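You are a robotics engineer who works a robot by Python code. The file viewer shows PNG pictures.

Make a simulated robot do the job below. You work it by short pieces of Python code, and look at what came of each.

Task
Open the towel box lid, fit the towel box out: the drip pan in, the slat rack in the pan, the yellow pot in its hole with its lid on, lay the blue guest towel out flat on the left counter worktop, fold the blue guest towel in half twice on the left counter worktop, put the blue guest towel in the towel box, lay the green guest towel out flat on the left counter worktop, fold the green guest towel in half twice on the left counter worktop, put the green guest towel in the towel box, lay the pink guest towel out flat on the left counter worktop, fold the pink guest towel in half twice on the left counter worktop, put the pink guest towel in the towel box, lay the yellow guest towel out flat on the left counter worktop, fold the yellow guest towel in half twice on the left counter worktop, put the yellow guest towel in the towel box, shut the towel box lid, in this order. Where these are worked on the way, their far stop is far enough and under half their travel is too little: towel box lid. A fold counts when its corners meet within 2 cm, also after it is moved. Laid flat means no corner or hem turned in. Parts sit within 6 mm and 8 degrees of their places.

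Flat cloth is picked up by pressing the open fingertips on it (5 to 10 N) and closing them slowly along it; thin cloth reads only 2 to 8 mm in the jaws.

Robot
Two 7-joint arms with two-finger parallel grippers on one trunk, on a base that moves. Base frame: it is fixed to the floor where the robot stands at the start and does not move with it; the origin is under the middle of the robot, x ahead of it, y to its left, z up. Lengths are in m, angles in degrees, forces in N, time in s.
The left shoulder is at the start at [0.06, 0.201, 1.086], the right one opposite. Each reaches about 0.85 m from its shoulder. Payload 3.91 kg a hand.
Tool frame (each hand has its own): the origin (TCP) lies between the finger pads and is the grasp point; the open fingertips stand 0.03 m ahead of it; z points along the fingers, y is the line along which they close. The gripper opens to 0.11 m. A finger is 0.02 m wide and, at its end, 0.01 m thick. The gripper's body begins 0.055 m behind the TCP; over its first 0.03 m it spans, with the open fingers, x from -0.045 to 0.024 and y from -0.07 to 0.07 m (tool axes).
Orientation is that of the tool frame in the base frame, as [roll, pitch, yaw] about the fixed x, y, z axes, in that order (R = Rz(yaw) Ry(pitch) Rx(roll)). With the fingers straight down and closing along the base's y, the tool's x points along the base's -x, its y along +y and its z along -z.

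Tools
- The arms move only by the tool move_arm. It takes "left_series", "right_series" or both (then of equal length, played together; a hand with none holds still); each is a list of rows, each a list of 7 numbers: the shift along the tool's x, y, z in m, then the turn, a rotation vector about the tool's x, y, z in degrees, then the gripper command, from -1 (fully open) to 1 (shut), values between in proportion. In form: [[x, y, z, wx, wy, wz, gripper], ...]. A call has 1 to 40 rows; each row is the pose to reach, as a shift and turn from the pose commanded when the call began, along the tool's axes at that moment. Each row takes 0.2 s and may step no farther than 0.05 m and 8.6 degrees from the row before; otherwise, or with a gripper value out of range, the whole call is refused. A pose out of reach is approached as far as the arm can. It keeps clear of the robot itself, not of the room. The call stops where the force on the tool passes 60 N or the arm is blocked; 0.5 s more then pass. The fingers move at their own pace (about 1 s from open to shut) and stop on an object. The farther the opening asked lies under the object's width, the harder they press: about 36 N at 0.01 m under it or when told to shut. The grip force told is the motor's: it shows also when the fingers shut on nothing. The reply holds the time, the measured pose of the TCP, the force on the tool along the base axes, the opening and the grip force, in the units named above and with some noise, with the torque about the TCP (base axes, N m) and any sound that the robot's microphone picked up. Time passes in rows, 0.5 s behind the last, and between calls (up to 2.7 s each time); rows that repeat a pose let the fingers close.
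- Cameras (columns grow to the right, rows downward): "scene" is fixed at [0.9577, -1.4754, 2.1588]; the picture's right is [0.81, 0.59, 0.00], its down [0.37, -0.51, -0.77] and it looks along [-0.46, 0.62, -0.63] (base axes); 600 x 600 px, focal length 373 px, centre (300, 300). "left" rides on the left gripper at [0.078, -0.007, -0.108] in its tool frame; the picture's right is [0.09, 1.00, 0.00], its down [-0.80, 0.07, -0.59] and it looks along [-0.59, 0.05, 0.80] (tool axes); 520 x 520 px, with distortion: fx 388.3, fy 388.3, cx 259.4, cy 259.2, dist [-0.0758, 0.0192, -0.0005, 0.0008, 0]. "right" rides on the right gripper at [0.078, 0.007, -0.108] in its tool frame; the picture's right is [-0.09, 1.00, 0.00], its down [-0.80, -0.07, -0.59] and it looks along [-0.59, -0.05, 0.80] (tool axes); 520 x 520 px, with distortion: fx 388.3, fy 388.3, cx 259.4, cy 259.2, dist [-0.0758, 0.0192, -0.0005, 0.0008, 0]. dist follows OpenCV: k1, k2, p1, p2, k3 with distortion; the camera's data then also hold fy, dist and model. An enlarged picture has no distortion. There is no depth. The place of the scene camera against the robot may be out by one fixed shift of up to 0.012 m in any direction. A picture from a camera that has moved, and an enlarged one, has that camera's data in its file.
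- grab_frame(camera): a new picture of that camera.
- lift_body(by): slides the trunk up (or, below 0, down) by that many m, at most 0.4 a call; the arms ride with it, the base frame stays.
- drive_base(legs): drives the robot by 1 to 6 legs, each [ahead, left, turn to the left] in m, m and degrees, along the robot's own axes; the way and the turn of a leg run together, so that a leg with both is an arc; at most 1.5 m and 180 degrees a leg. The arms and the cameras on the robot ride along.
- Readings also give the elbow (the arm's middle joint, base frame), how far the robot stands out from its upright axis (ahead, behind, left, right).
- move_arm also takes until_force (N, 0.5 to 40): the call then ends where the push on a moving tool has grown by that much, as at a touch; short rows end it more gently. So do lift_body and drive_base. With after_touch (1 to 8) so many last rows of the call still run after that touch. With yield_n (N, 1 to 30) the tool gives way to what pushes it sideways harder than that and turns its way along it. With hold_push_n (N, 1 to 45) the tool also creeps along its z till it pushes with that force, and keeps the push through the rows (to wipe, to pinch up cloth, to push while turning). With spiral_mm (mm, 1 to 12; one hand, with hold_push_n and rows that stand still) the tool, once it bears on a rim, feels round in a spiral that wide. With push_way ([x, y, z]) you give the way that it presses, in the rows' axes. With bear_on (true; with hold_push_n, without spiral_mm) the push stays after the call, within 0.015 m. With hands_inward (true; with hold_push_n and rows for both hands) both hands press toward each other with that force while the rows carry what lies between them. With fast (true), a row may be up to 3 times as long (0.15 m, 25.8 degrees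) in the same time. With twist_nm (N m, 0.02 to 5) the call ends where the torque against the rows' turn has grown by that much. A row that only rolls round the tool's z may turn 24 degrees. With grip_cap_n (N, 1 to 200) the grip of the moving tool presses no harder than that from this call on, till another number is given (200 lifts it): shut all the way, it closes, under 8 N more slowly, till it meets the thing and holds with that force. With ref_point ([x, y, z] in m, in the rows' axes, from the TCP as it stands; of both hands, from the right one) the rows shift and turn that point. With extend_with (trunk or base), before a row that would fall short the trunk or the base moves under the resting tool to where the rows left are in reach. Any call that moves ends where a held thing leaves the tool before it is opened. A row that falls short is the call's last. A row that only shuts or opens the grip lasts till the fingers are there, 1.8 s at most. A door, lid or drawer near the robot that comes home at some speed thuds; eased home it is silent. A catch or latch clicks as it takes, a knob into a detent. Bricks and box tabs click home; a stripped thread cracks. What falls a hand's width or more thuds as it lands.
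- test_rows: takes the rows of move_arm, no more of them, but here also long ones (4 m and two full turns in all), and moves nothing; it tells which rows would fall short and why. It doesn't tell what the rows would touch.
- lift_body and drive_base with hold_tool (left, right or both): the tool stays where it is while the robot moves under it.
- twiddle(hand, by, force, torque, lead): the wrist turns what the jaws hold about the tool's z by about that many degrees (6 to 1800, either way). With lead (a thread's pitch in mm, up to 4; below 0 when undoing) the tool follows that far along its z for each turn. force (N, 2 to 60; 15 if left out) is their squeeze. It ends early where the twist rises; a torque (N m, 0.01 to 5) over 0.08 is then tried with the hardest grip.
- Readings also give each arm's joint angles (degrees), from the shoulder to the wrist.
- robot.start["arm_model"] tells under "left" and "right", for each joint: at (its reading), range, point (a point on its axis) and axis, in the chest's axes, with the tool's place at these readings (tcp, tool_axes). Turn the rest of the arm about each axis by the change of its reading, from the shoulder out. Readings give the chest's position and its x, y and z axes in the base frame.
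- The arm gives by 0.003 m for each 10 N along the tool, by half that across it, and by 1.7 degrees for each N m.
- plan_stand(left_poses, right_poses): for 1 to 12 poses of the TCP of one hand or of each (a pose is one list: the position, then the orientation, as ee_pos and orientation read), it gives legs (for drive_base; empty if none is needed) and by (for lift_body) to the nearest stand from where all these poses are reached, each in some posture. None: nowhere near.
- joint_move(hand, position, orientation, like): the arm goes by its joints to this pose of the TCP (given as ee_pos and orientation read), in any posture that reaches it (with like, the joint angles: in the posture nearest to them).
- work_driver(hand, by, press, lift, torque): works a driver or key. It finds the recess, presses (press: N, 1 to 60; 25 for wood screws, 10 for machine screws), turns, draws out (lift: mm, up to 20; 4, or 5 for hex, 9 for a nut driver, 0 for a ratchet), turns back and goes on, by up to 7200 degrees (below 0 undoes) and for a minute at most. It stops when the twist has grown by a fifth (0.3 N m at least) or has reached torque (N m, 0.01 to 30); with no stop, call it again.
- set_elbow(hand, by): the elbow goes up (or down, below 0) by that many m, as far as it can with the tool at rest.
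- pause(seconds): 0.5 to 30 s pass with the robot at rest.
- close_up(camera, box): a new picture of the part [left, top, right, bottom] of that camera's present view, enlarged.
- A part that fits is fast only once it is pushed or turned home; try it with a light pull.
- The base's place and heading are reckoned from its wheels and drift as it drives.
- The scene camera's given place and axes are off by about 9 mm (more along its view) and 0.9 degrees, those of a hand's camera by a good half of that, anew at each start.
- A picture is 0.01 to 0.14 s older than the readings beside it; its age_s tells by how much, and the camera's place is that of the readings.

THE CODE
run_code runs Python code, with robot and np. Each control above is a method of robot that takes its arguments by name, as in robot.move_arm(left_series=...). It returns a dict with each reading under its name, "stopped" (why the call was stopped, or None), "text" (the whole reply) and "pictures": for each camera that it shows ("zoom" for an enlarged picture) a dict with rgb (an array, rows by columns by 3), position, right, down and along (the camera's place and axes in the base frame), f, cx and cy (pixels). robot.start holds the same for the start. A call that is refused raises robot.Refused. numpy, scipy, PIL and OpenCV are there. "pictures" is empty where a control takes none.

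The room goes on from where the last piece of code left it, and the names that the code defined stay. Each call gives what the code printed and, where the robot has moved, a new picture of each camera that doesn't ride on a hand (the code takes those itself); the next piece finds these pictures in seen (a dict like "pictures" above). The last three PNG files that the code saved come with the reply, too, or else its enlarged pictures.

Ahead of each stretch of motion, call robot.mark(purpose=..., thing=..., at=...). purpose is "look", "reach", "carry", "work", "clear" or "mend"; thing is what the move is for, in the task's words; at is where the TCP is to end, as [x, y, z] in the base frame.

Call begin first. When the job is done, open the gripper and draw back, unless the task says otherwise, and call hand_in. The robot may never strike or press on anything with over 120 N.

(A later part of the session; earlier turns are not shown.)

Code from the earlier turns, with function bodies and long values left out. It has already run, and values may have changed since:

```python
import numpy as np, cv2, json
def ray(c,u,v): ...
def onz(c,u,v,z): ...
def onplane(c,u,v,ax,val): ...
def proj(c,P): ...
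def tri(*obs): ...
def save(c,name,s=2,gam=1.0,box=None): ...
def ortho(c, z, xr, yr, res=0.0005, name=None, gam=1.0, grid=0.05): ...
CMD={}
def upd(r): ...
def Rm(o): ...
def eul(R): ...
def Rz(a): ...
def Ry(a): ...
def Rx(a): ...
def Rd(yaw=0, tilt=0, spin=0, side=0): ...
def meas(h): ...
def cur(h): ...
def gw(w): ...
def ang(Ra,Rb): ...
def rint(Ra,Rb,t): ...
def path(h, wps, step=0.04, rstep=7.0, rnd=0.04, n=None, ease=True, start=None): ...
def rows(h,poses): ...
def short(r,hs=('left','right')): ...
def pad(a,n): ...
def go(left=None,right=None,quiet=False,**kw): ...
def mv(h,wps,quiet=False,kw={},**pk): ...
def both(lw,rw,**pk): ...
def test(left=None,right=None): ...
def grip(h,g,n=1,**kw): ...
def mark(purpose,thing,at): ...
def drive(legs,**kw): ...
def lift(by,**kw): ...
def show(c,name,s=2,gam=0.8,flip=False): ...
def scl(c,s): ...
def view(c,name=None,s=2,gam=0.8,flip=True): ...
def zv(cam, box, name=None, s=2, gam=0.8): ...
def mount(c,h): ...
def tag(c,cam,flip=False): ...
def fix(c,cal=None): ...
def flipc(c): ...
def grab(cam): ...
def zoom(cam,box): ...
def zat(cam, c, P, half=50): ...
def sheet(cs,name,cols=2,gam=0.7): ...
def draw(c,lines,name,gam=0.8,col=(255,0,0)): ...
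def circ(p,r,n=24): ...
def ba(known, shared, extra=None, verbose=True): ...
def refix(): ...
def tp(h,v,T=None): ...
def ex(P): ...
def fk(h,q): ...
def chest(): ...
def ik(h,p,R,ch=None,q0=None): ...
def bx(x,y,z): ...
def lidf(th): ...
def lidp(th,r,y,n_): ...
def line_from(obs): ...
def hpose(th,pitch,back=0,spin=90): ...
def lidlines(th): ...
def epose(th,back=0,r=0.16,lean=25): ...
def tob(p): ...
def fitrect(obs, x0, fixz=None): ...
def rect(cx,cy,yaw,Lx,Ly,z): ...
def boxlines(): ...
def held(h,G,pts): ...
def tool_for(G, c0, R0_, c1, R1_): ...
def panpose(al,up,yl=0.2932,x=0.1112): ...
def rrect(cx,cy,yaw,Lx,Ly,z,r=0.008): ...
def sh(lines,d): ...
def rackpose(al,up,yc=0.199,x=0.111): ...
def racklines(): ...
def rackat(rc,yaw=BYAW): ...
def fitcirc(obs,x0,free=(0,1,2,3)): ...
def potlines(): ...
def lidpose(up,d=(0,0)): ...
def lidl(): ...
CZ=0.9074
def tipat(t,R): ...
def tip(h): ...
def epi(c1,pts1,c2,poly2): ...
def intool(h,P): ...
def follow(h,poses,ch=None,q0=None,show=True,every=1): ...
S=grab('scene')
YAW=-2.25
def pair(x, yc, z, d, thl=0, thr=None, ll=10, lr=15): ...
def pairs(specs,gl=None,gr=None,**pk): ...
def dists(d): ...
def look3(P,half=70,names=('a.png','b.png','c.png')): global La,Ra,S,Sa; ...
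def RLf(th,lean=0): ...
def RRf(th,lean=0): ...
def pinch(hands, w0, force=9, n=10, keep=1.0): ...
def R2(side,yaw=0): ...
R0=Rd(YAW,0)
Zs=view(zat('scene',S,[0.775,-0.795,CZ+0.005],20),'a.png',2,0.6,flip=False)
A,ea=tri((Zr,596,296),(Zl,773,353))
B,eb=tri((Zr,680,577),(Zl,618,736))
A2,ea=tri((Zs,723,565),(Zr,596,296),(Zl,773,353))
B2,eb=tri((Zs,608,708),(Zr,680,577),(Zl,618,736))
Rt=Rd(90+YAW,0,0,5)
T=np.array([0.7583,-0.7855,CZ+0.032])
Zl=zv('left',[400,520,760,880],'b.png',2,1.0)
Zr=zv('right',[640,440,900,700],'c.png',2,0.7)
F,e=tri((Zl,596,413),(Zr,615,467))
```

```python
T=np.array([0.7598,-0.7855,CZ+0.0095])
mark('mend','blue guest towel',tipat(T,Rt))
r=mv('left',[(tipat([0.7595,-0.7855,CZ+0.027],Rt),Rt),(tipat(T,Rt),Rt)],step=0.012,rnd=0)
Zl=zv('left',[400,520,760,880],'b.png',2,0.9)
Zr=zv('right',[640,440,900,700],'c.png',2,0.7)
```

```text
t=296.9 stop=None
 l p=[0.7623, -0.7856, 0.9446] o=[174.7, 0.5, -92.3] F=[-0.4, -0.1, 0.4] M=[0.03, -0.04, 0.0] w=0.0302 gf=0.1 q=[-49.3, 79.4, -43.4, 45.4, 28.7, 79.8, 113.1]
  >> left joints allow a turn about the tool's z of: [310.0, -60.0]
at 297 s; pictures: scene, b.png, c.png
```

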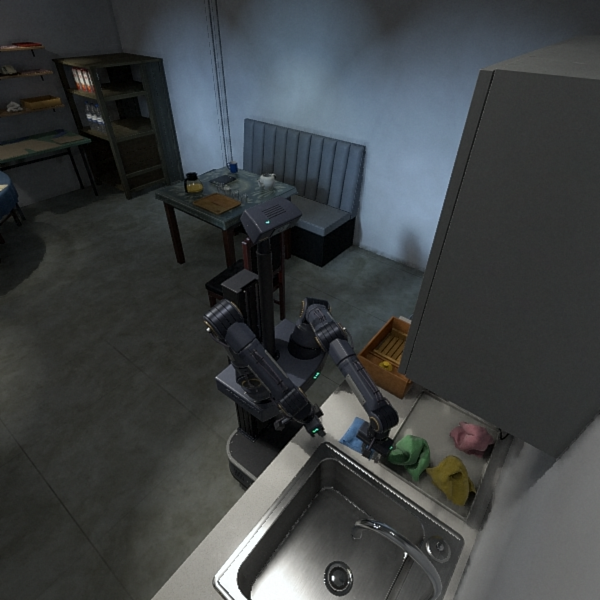

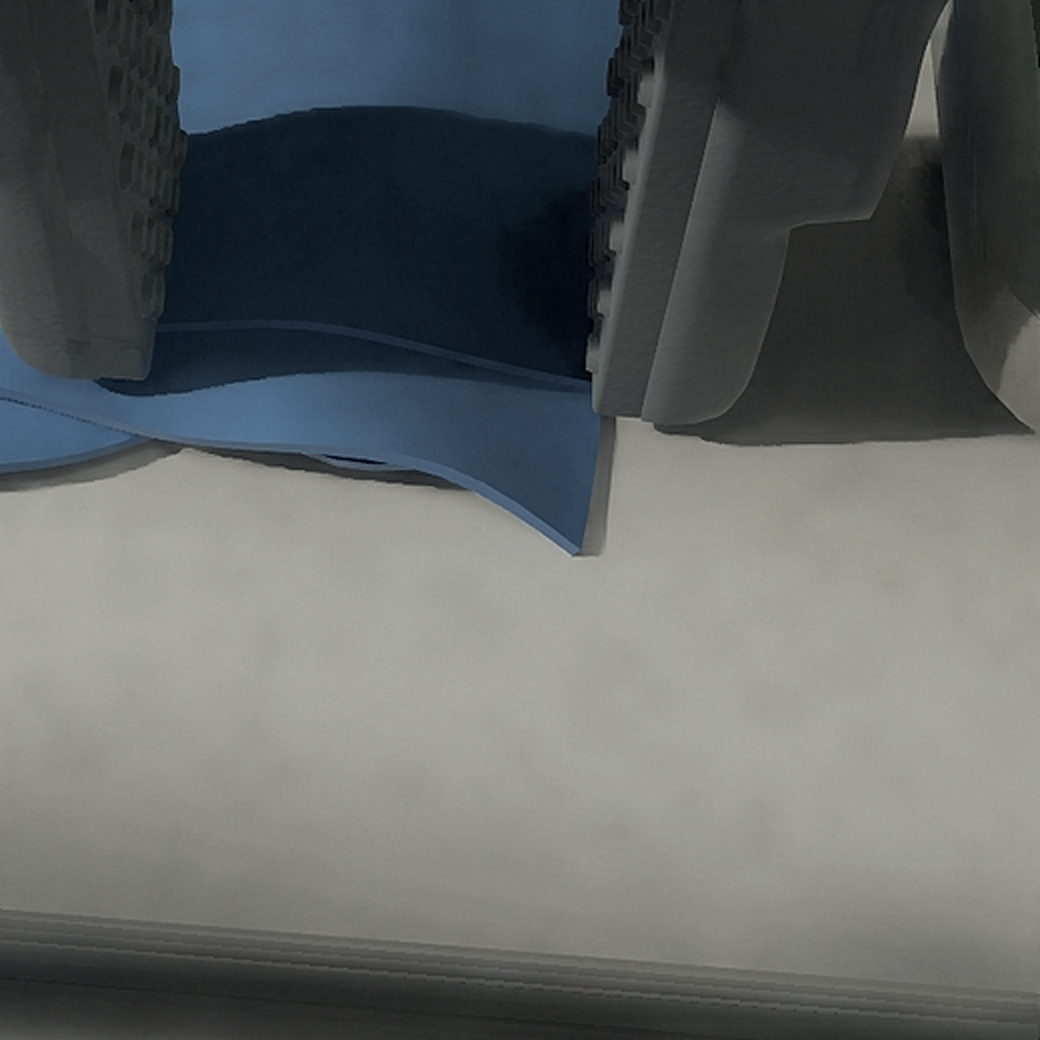

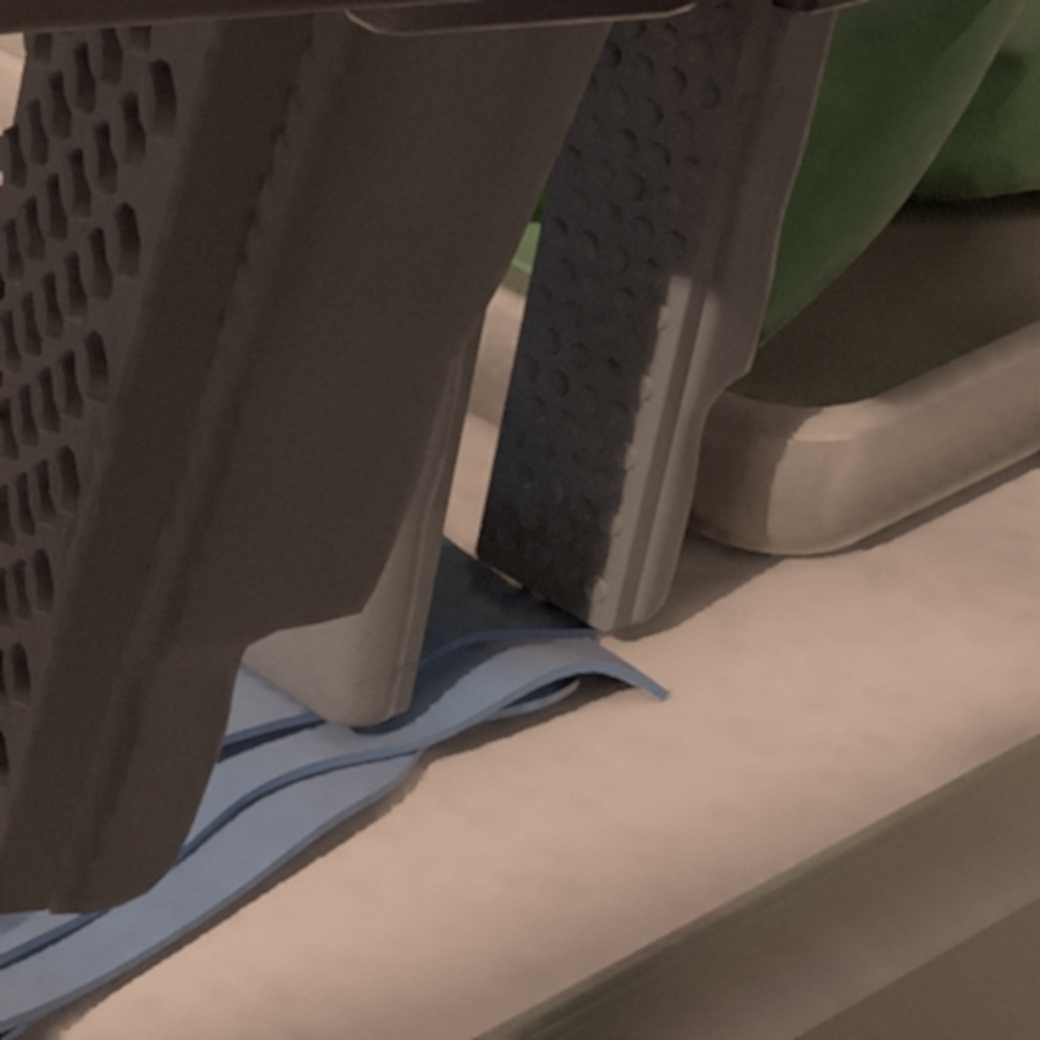

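```python
u=-(Rz(YAW)@np.array([1.,0,0]))
p0=tipat([0.7598,-0.7855,CZ+0.0072],Rt)
ps=[(p0,Rt,gw(0.03))]+[(p0+u*(0.03-w)/2,Rt,gw(w)) for w in (0.026,0.022,0.018)]
mark('mend','blue guest towel',ps[-1][0])
r=go(left=ps,hold_push_n=3)
Zl=zv('left',[400,520,760,880],'b.png',2,0.9)
Zr=zv('right',[640,440,900,700],'c.png',2,0.7)
```

```text
t=298.1 stop=None
 l p=[0.7571, -0.7854, 0.9441] o=[175.2, 0.4, -92.2] F=[0.4, -0.7, 3.9] M=[0.05, -0.09, 0.0] w=0.0166 gf=2.3 q=[-50.4, 78.5, -43.4, 47.9, 28.7, 78.2, 112.9]
  >> left joints allow a turn about the tool's z of: [310.0, -60.0]
at 298 s; pictures: scene, b.png, c.png
```

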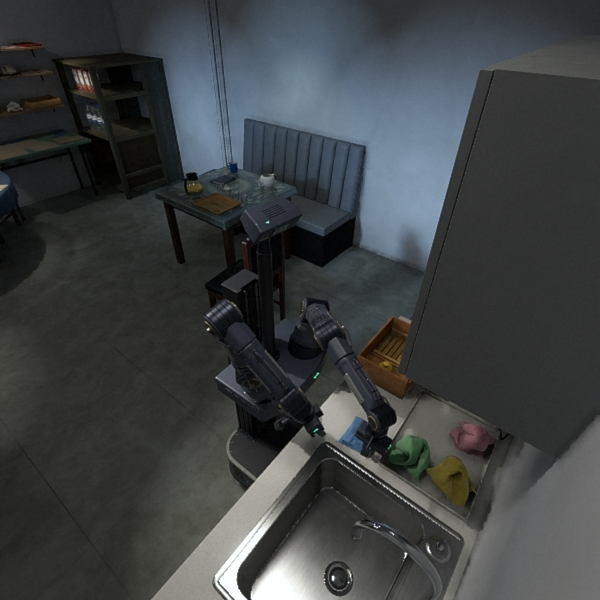

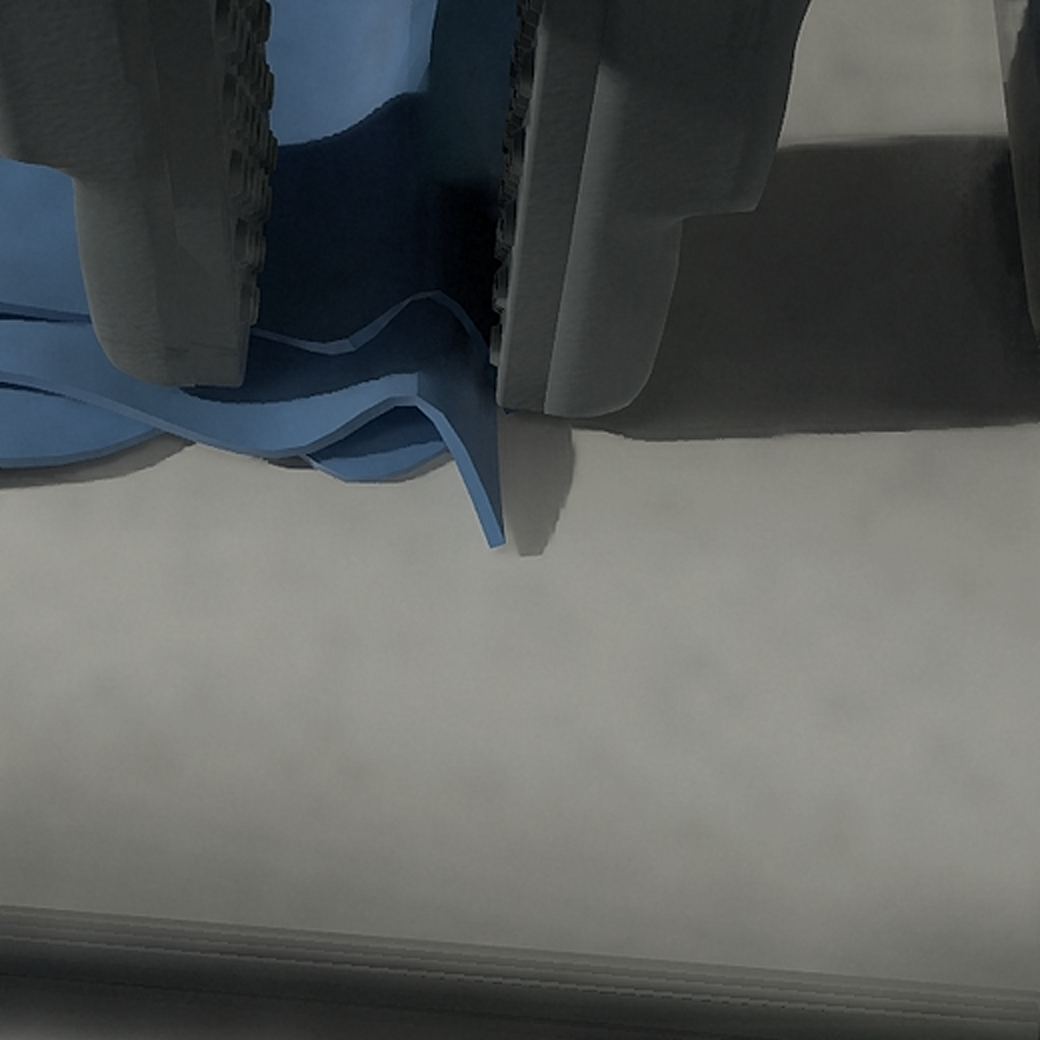

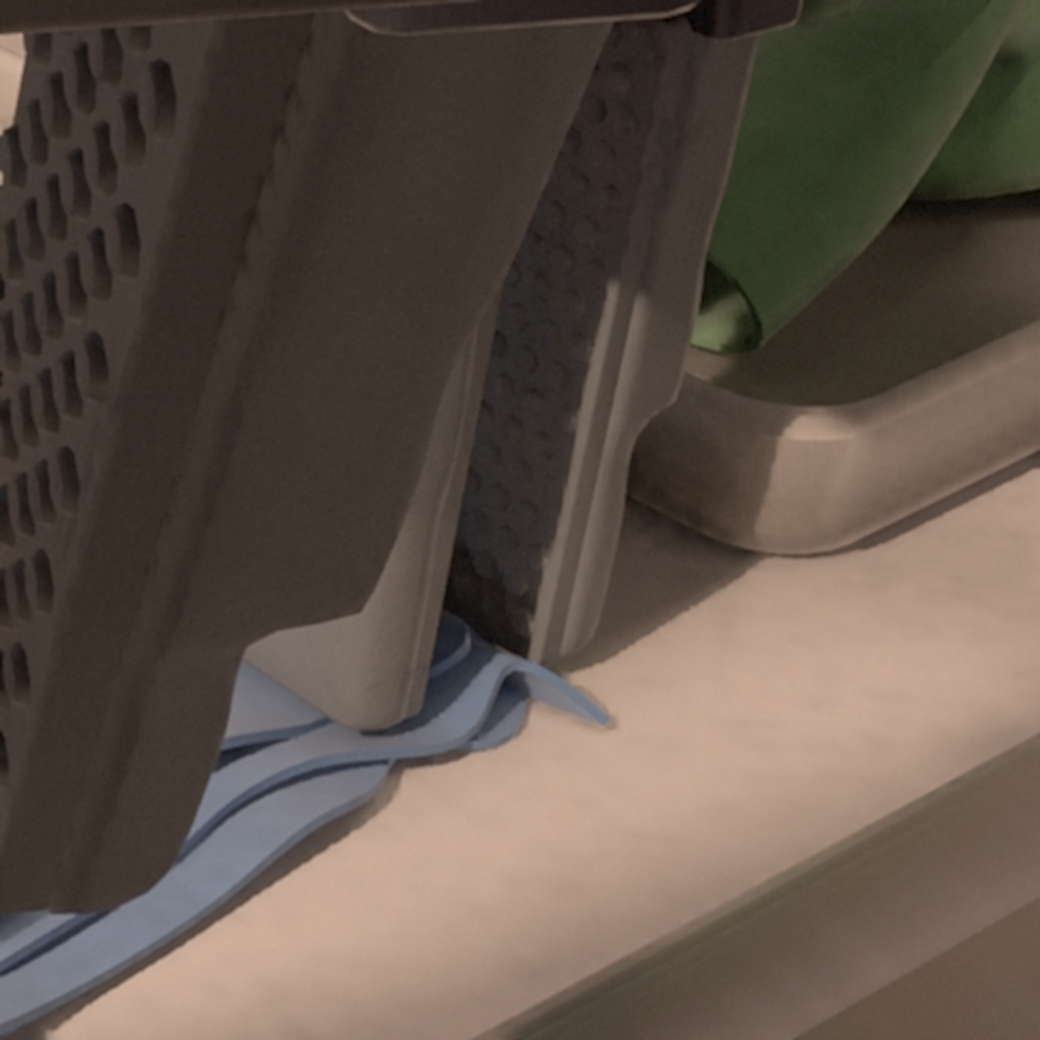

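```python
CMD.clear()
p,_=meas('left')
Th=np.array([0.718,-0.695,CZ+0.055])
mark('reach','blue guest towel',tipat(Th,R0))
r=mv('left',[(p+[0.003,0,0.012],Rt,gw(0.023)),(p+[0.0,0.005,0.04],Rt,gw(0.03)),(tipat(Th,R0),R0,gw(0.045))],rnd=0.02,rstep=8)
look3([0.718,-0.74,CZ],45)
Zr=zv('right',[690,510,870,690],'c.png',2,0.7)
```

```text
t=301.2 stop=None
 l p=[0.7172, -0.6945, 0.9911] o=[180.0, -0.5, 177.4] F=[-0.2, -0.3, -0.5] M=[0.05, -0.02, 0.01] w=0.0439 gf=0.1 q=[-49.2, 54.0, -28.9, 78.1, 6.6, 62.3, 24.8]
  >> left joints allow a turn about the tool's z of: [230.0, -180.0]
at 301 s; pictures: scene, a.png, b.png, c.png
```

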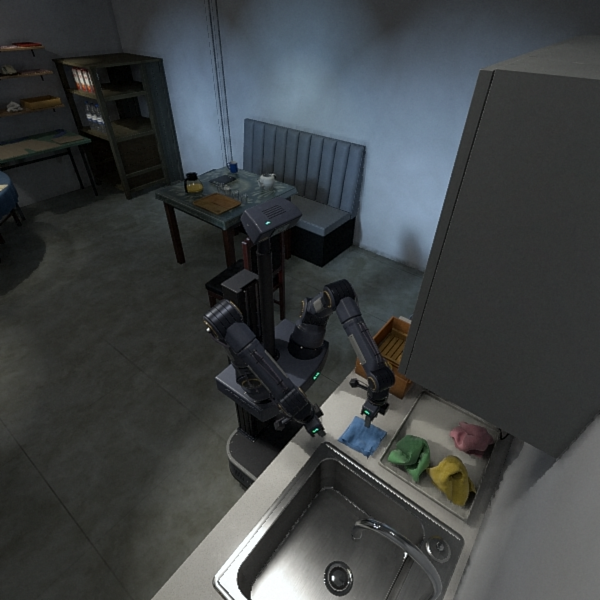

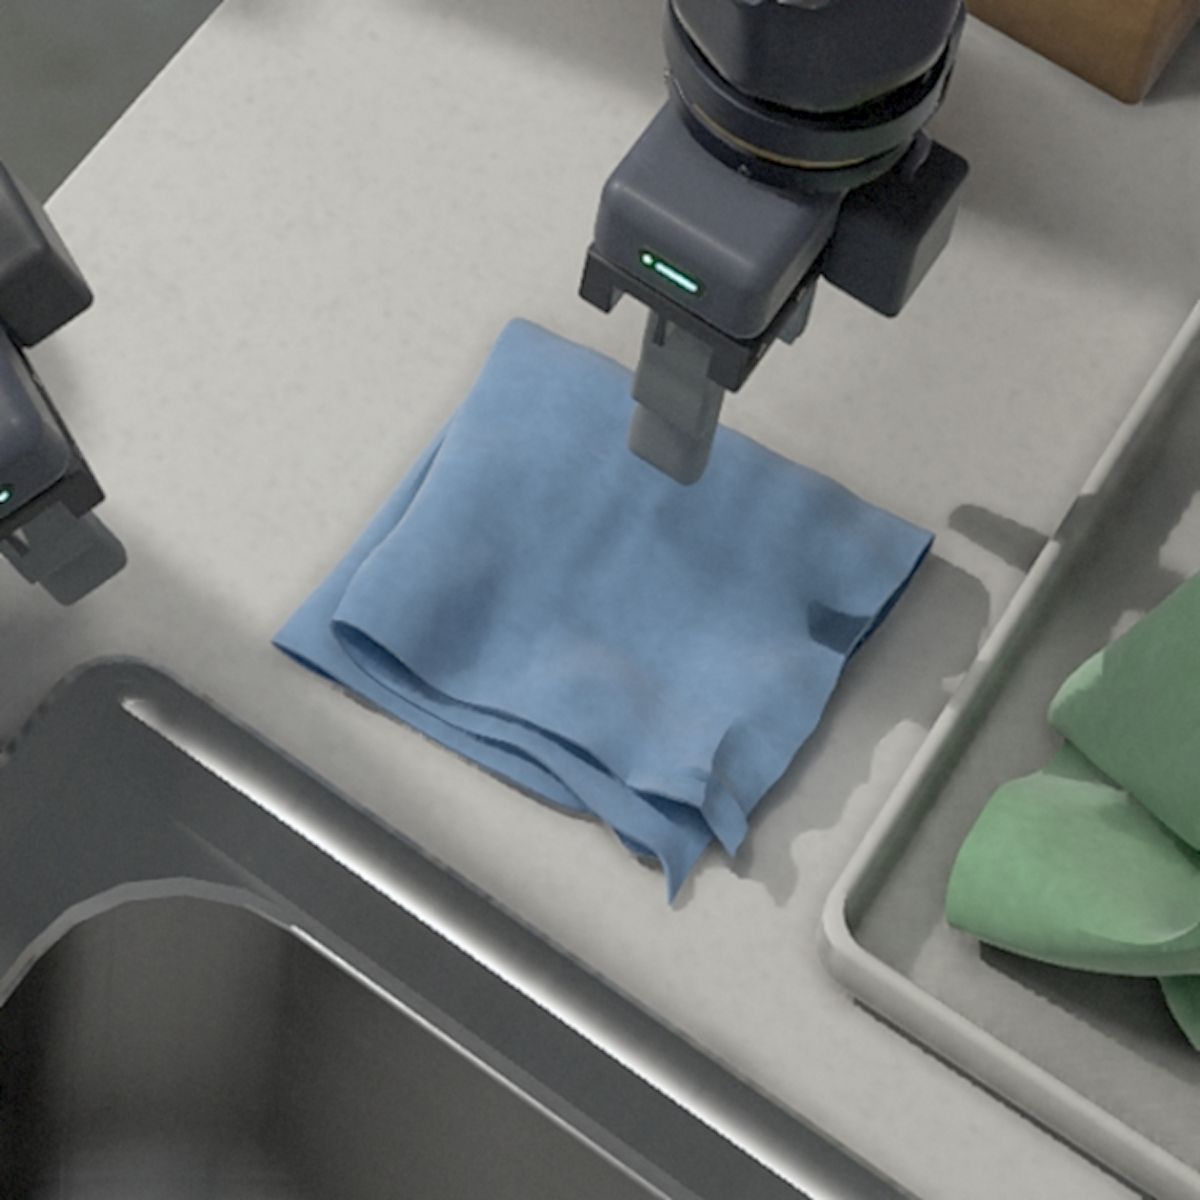

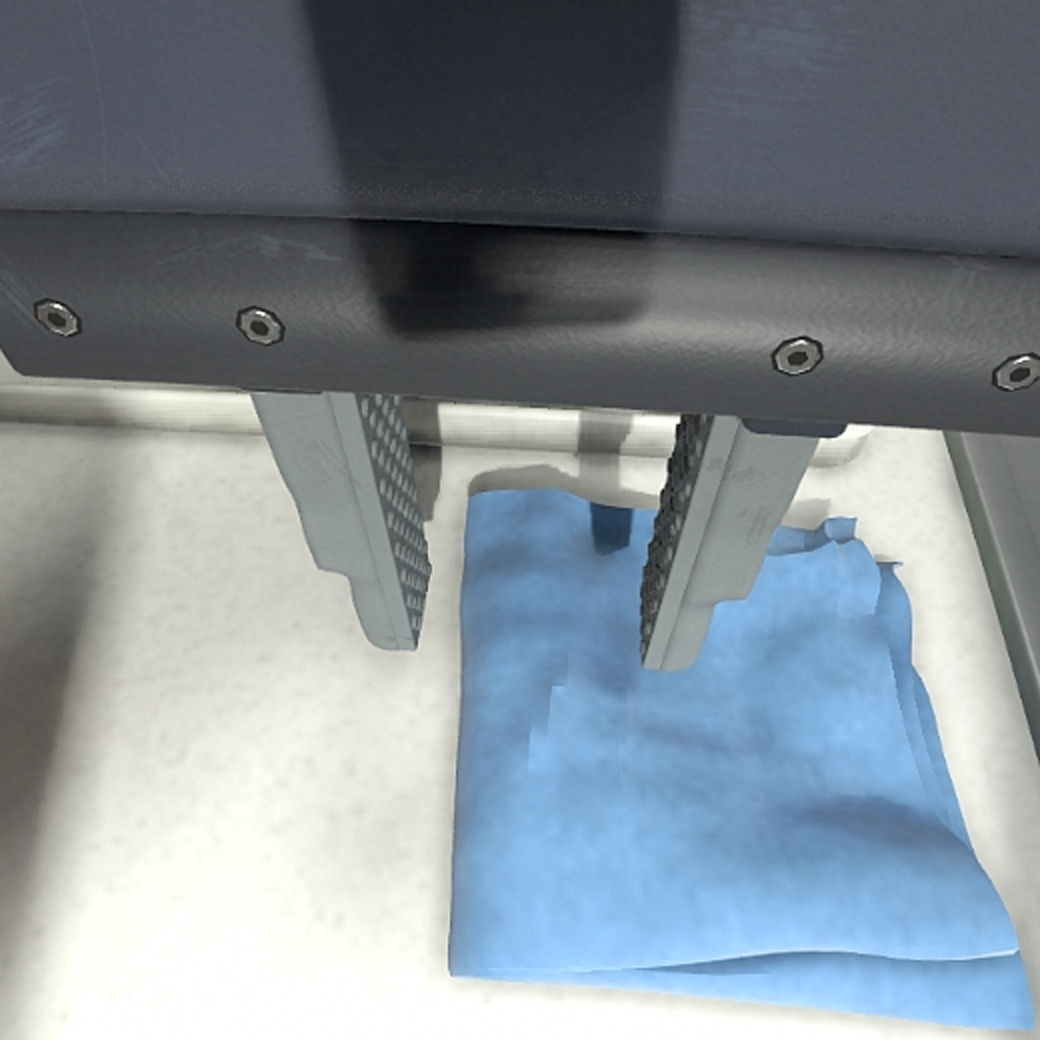

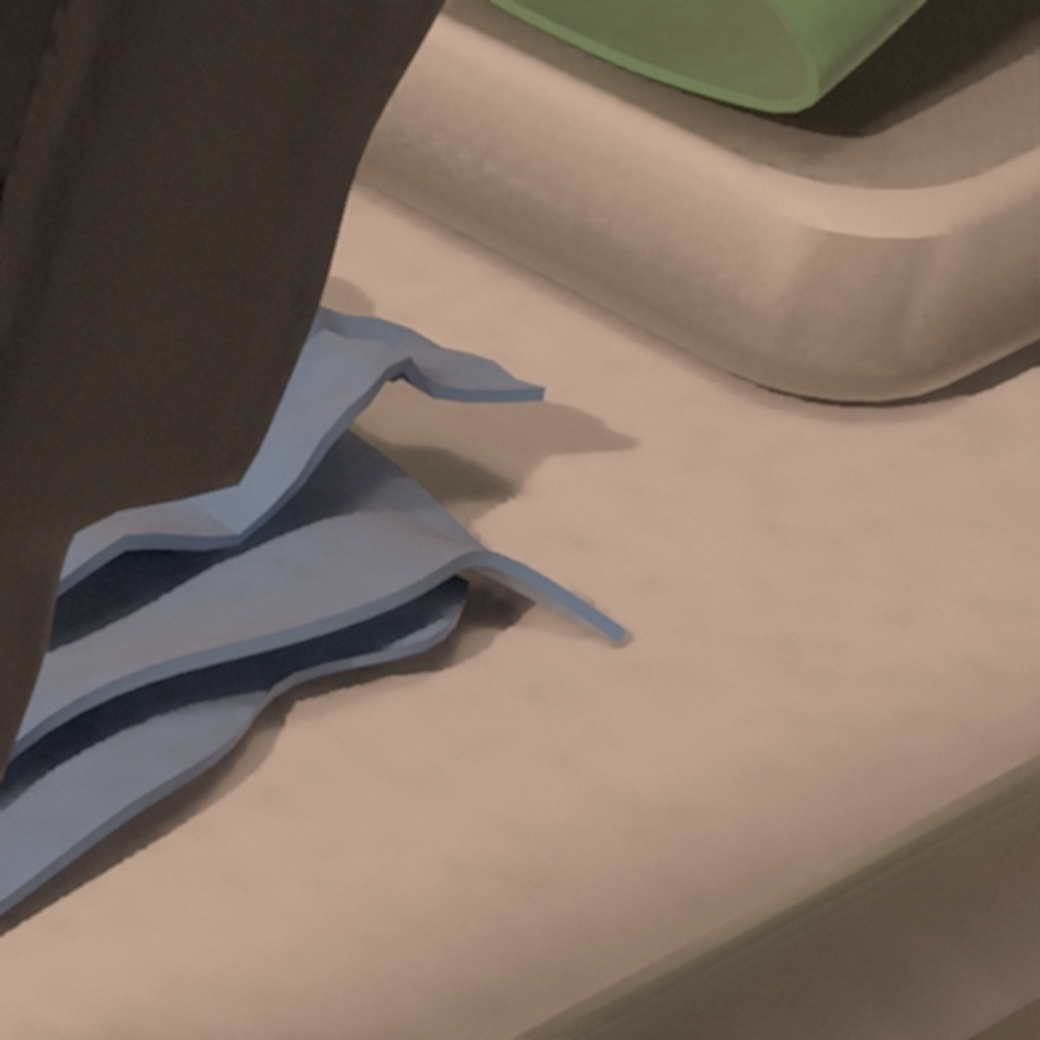

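```python
Zl=zv('left',[770,470,950,650],'b.png',2,1.0)
Zs=view(zat('scene',S,[0.775,-0.795,CZ+0.005],20),'a.png',2,0.6,flip=False)
```

```text
at 301 s; pictures: b.png, a.png
```

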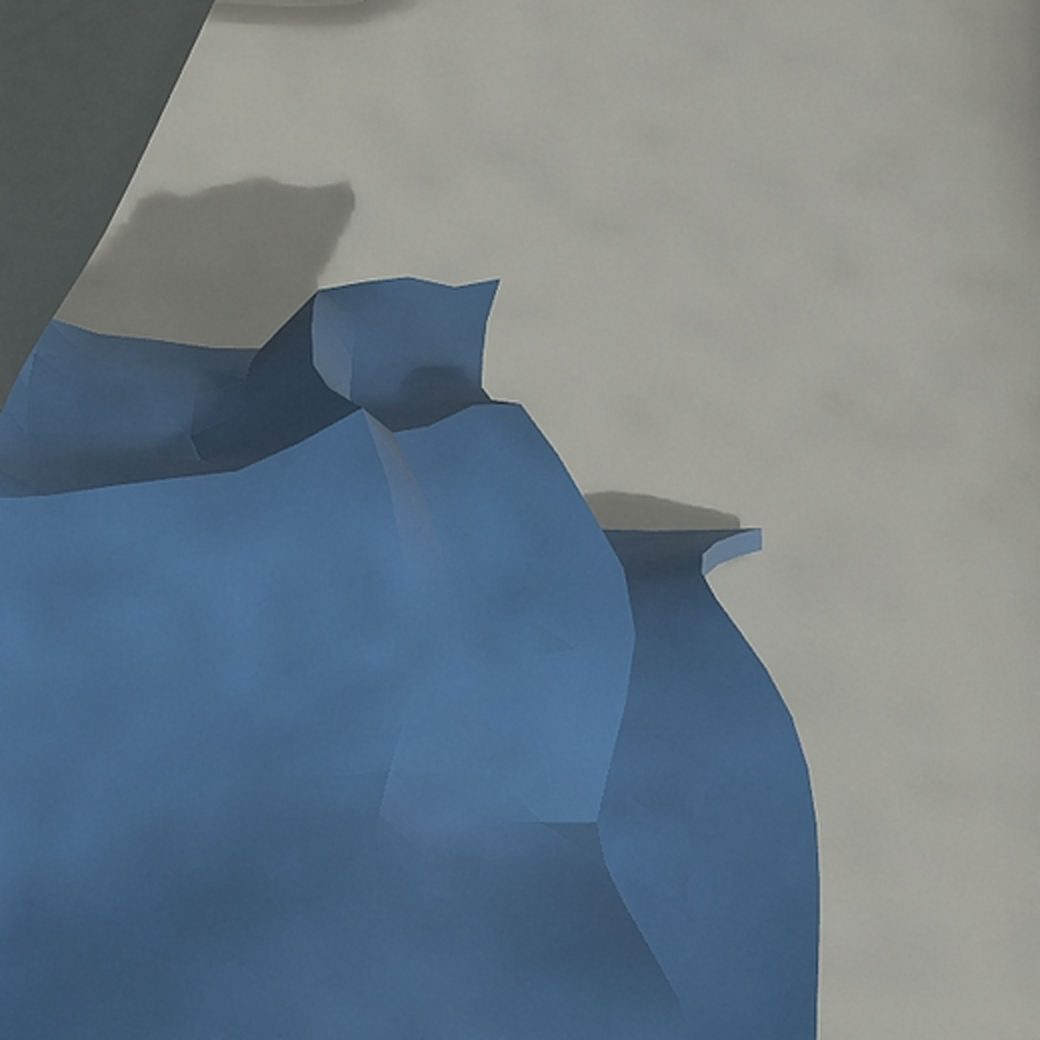

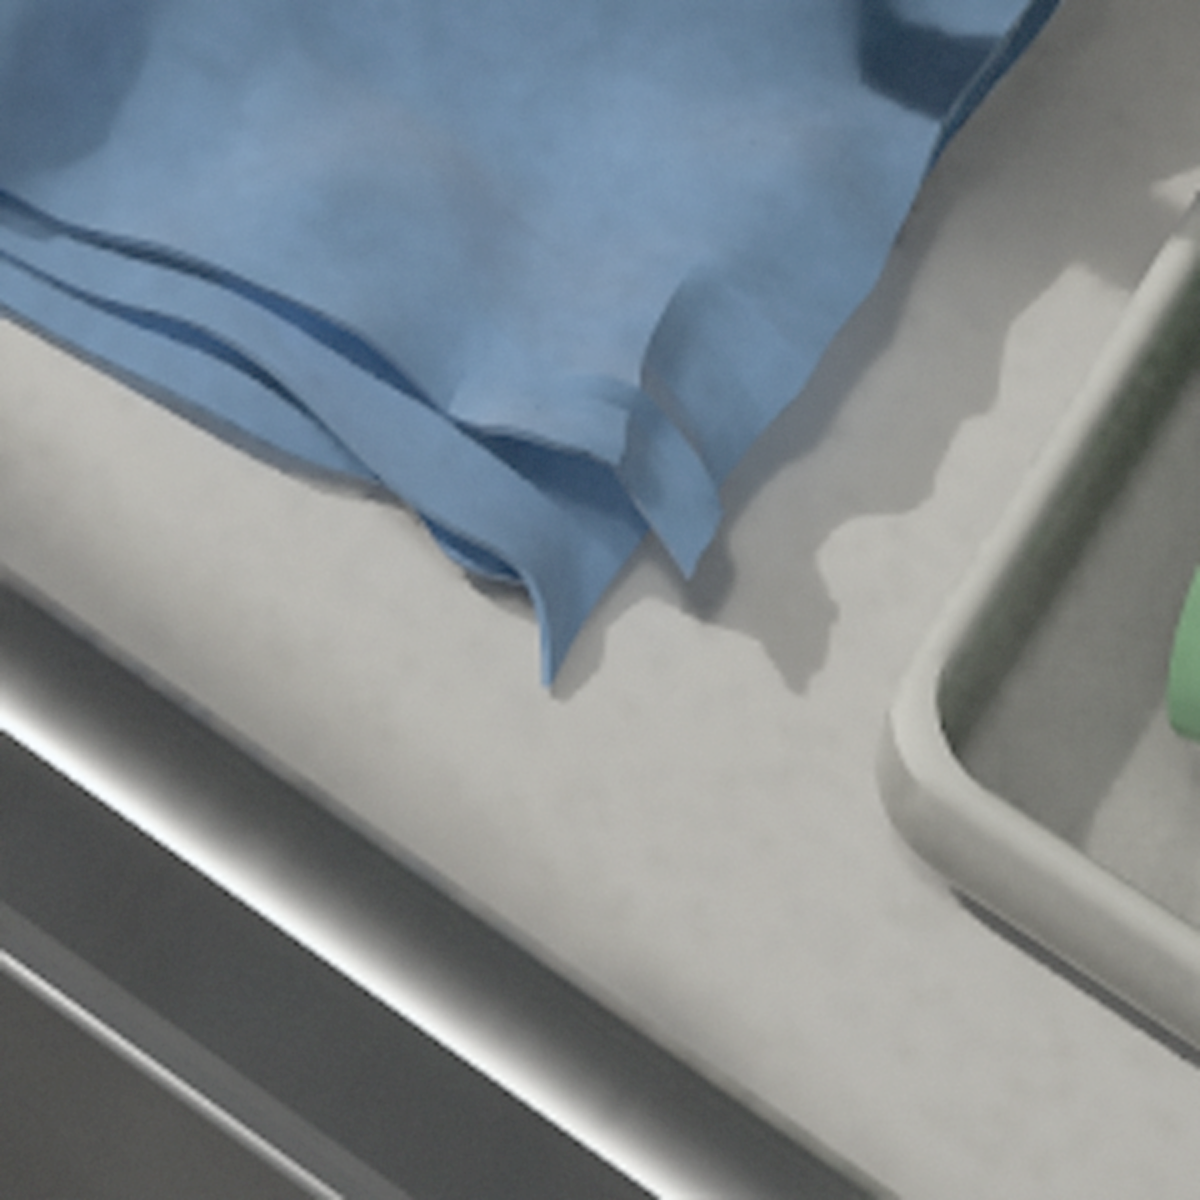

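```python
A,ea=tri((Zr,543,394),(Zl,499,281)); B,eb=tri((Zr,623,637),(Zl,761,538))
print(A,ea,B,eb,A-B,np.linalg.norm(A-B))
A2,ea=tri((Zs,689,578),(Zr,543,394),(Zl,499,281)); B2,eb=tri((Zs,549,686),(Zr,623,637),(Zl,761,538))
print(A2,ea,B2,eb,A2-B2,np.linalg.norm(A2-B2))
for z in (0.0,0.002,0.004): C=onz(Zr,462,600,B[2]+z); print(C,np.linalg.norm(A-C),np.linalg.norm(B-C))
```

```text
[ 0.7752 -0.7883  0.9214] [0.0002, 0.0002] [ 0.7665 -0.8039  0.9113] [0.0003, 0.0003] [0.0086 0.0156 0.0102] 0.020504276222185452
[ 0.7803 -0.7885  0.9173] [0.0032, 0.0032, 0.0029] [ 0.7717 -0.8042  0.907 ] [0.0035, 0.0031, 0.0033] [0.0086 0.0157 0.0103] 0.020690464154783768
[ 0.7615 -0.7936  0.9113] 0.017841235388949602 0.011491516452282802
[ 0.7591 -0.7953  0.9133] 0.019337435347216565 0.011565163917405535
[ 0.7567 -0.797   0.9153] 0.021328230721471664 0.012679959652794812
at 301 s; pictures: none, as the robot has not moved
```

```python
Ri=Rd(90+YAW,0,0,-1.5); ex=Rz(YAW)@np.array([1.,0,0])
T=np.array([0.736,-0.8035,CZ+0.009])
mark('mend','blue guest towel',tipat(T,Ri))
r=mv('left',[(tipat(T+[0,0,0.035],Ri),Ri,gw(0.013)),(tipat(T,Ri),Ri,gw(0.013))],rnd=0.015,rstep=8,step=0.025)
Zl=zv('left',[440,500,800,860],'b.png',2,0.9)
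Zr=zv('right',[640,440,900,700],'c.png',2,0.7)
```

```text
t=304.5 stop=None
 l p=[0.7346, -0.8028, 0.9446] o=[-179.0, 0.1, -92.2] F=[-0.6, -0.1, 0.2] M=[0.03, -0.07, 0.01] w=0.0119 gf=0.1 q=[-57.6, 76.2, -44.7, 57.4, 28.9, 69.1, 114.1]
  >> left joints allow a turn about the tool's z of: [320.0, -70.0]
at 305 s; pictures: scene, b.png, c.png
```

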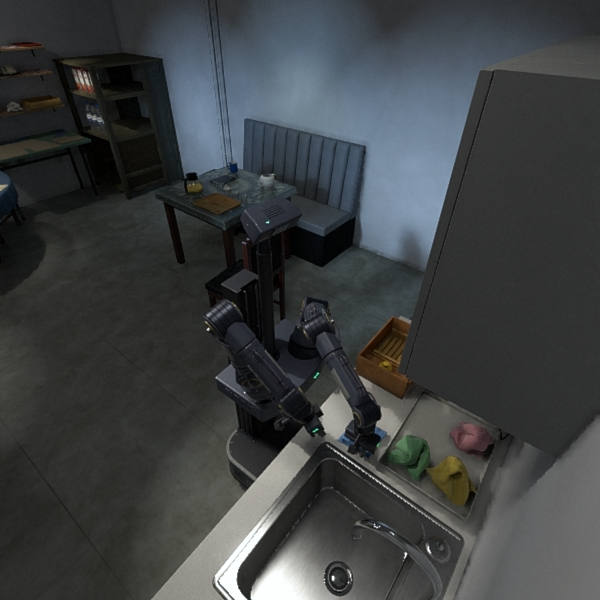

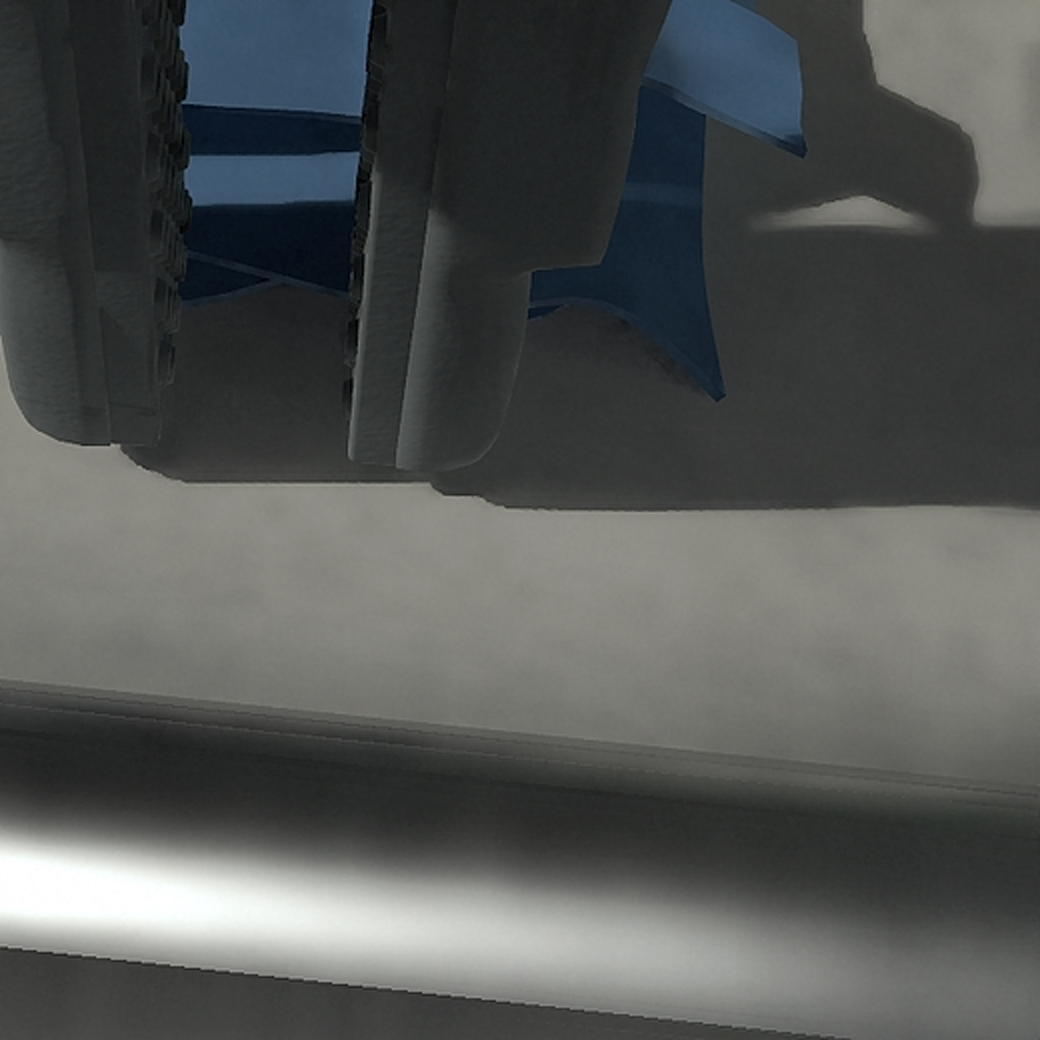

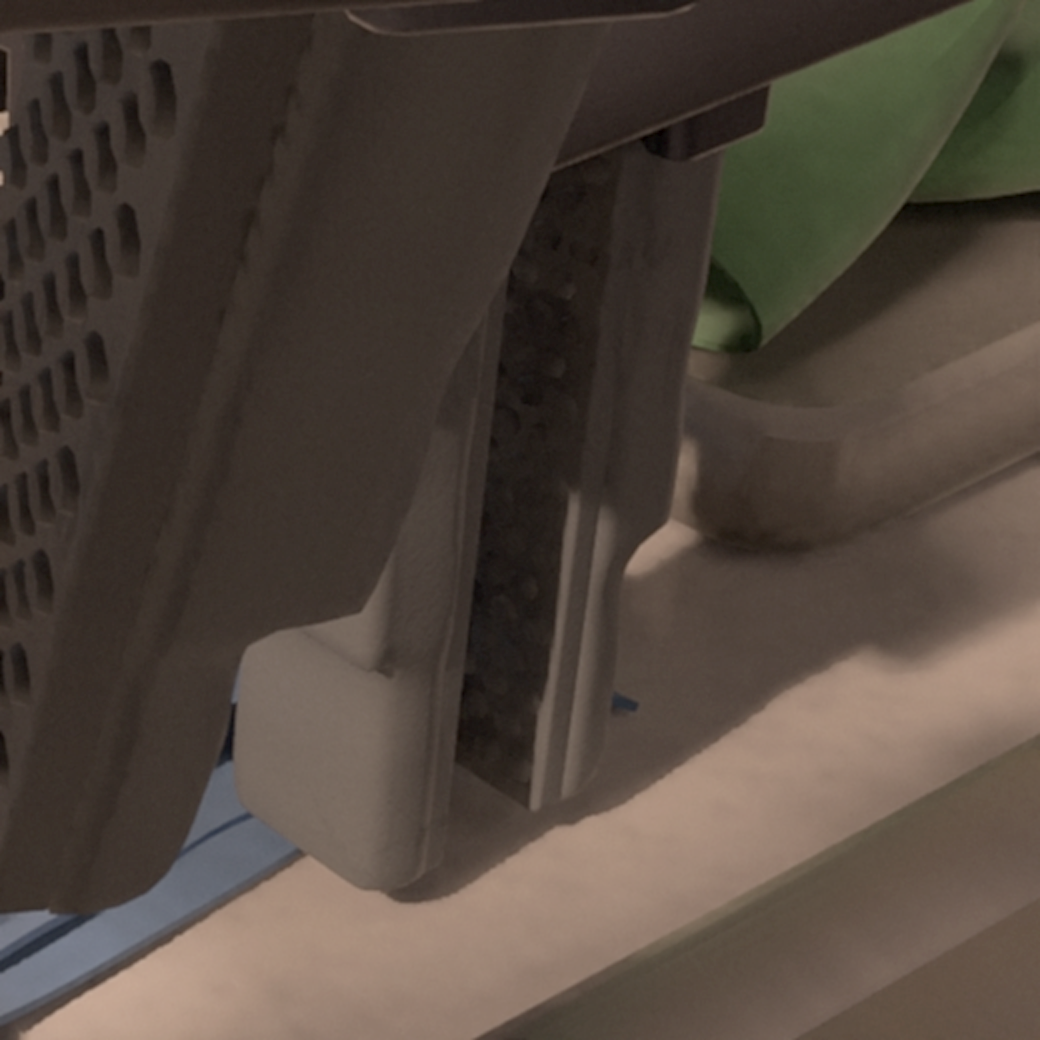

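```python
p0=tipat([0.7355,-0.803,CZ+0.0068],Ri)
ps=[(p0,Ri,gw(0.013))]+[(p0+ex*(w-0.012)/2,Ri,gw(w)) for w in (0.020,0.027,0.033)]
mark('mend','blue guest towel',ps[-1][0])
r=go(left=ps,hold_push_n=2)
Zl0=zv('left',[440,500,800,860],'a.png',2,0.8)
CMD.clear(); p,_=meas('left')
Th=np.array([0.714,-0.695,CZ+0.055])
mark('reach','blue guest towel',tipat(Th,R0))
r=mv('left',[(p+[0.0,-0.002,0.04],Ri,gw(0.033)),(tipat(Th,R0),R0,gw(0.045))],rnd=0.015,rstep=8)
Zr=zv('right',[690,510,870,690],'c.png',2,0.7)
Zl=zv('left',[770,460,950,640],'b.png',2,1.0)
```

```text
t=305.7 stop=None
 l p=[0.7437, -0.803, 0.9437] o=[-178.9, -0.1, -92.3] F=[-1.2, 0.0, 3.9] M=[0.02, 0.06, 0.01] w=0.0331 gf=0.4 q=[-56.2, 77.0, -44.5, 55.1, 28.9, 69.7, 114.1]
  >> left joints allow a turn about the tool's z of: [320.0, -70.0]
t=308.9 stop=None
 l p=[0.7142, -0.6949, 0.9917] o=[179.8, 0.2, 177.6] F=[-0.3, -0.3, -0.1] M=[0.05, -0.04, 0.01] w=0.0428 gf=0.1 q=[-49.9, 53.4, -29.0, 79.1, 6.0, 61.5, 25.7]
  >> left joints allow a turn about the tool's z of: [230.0, -180.0]
at 309 s; pictures: scene, a.png, c.png, b.png
```

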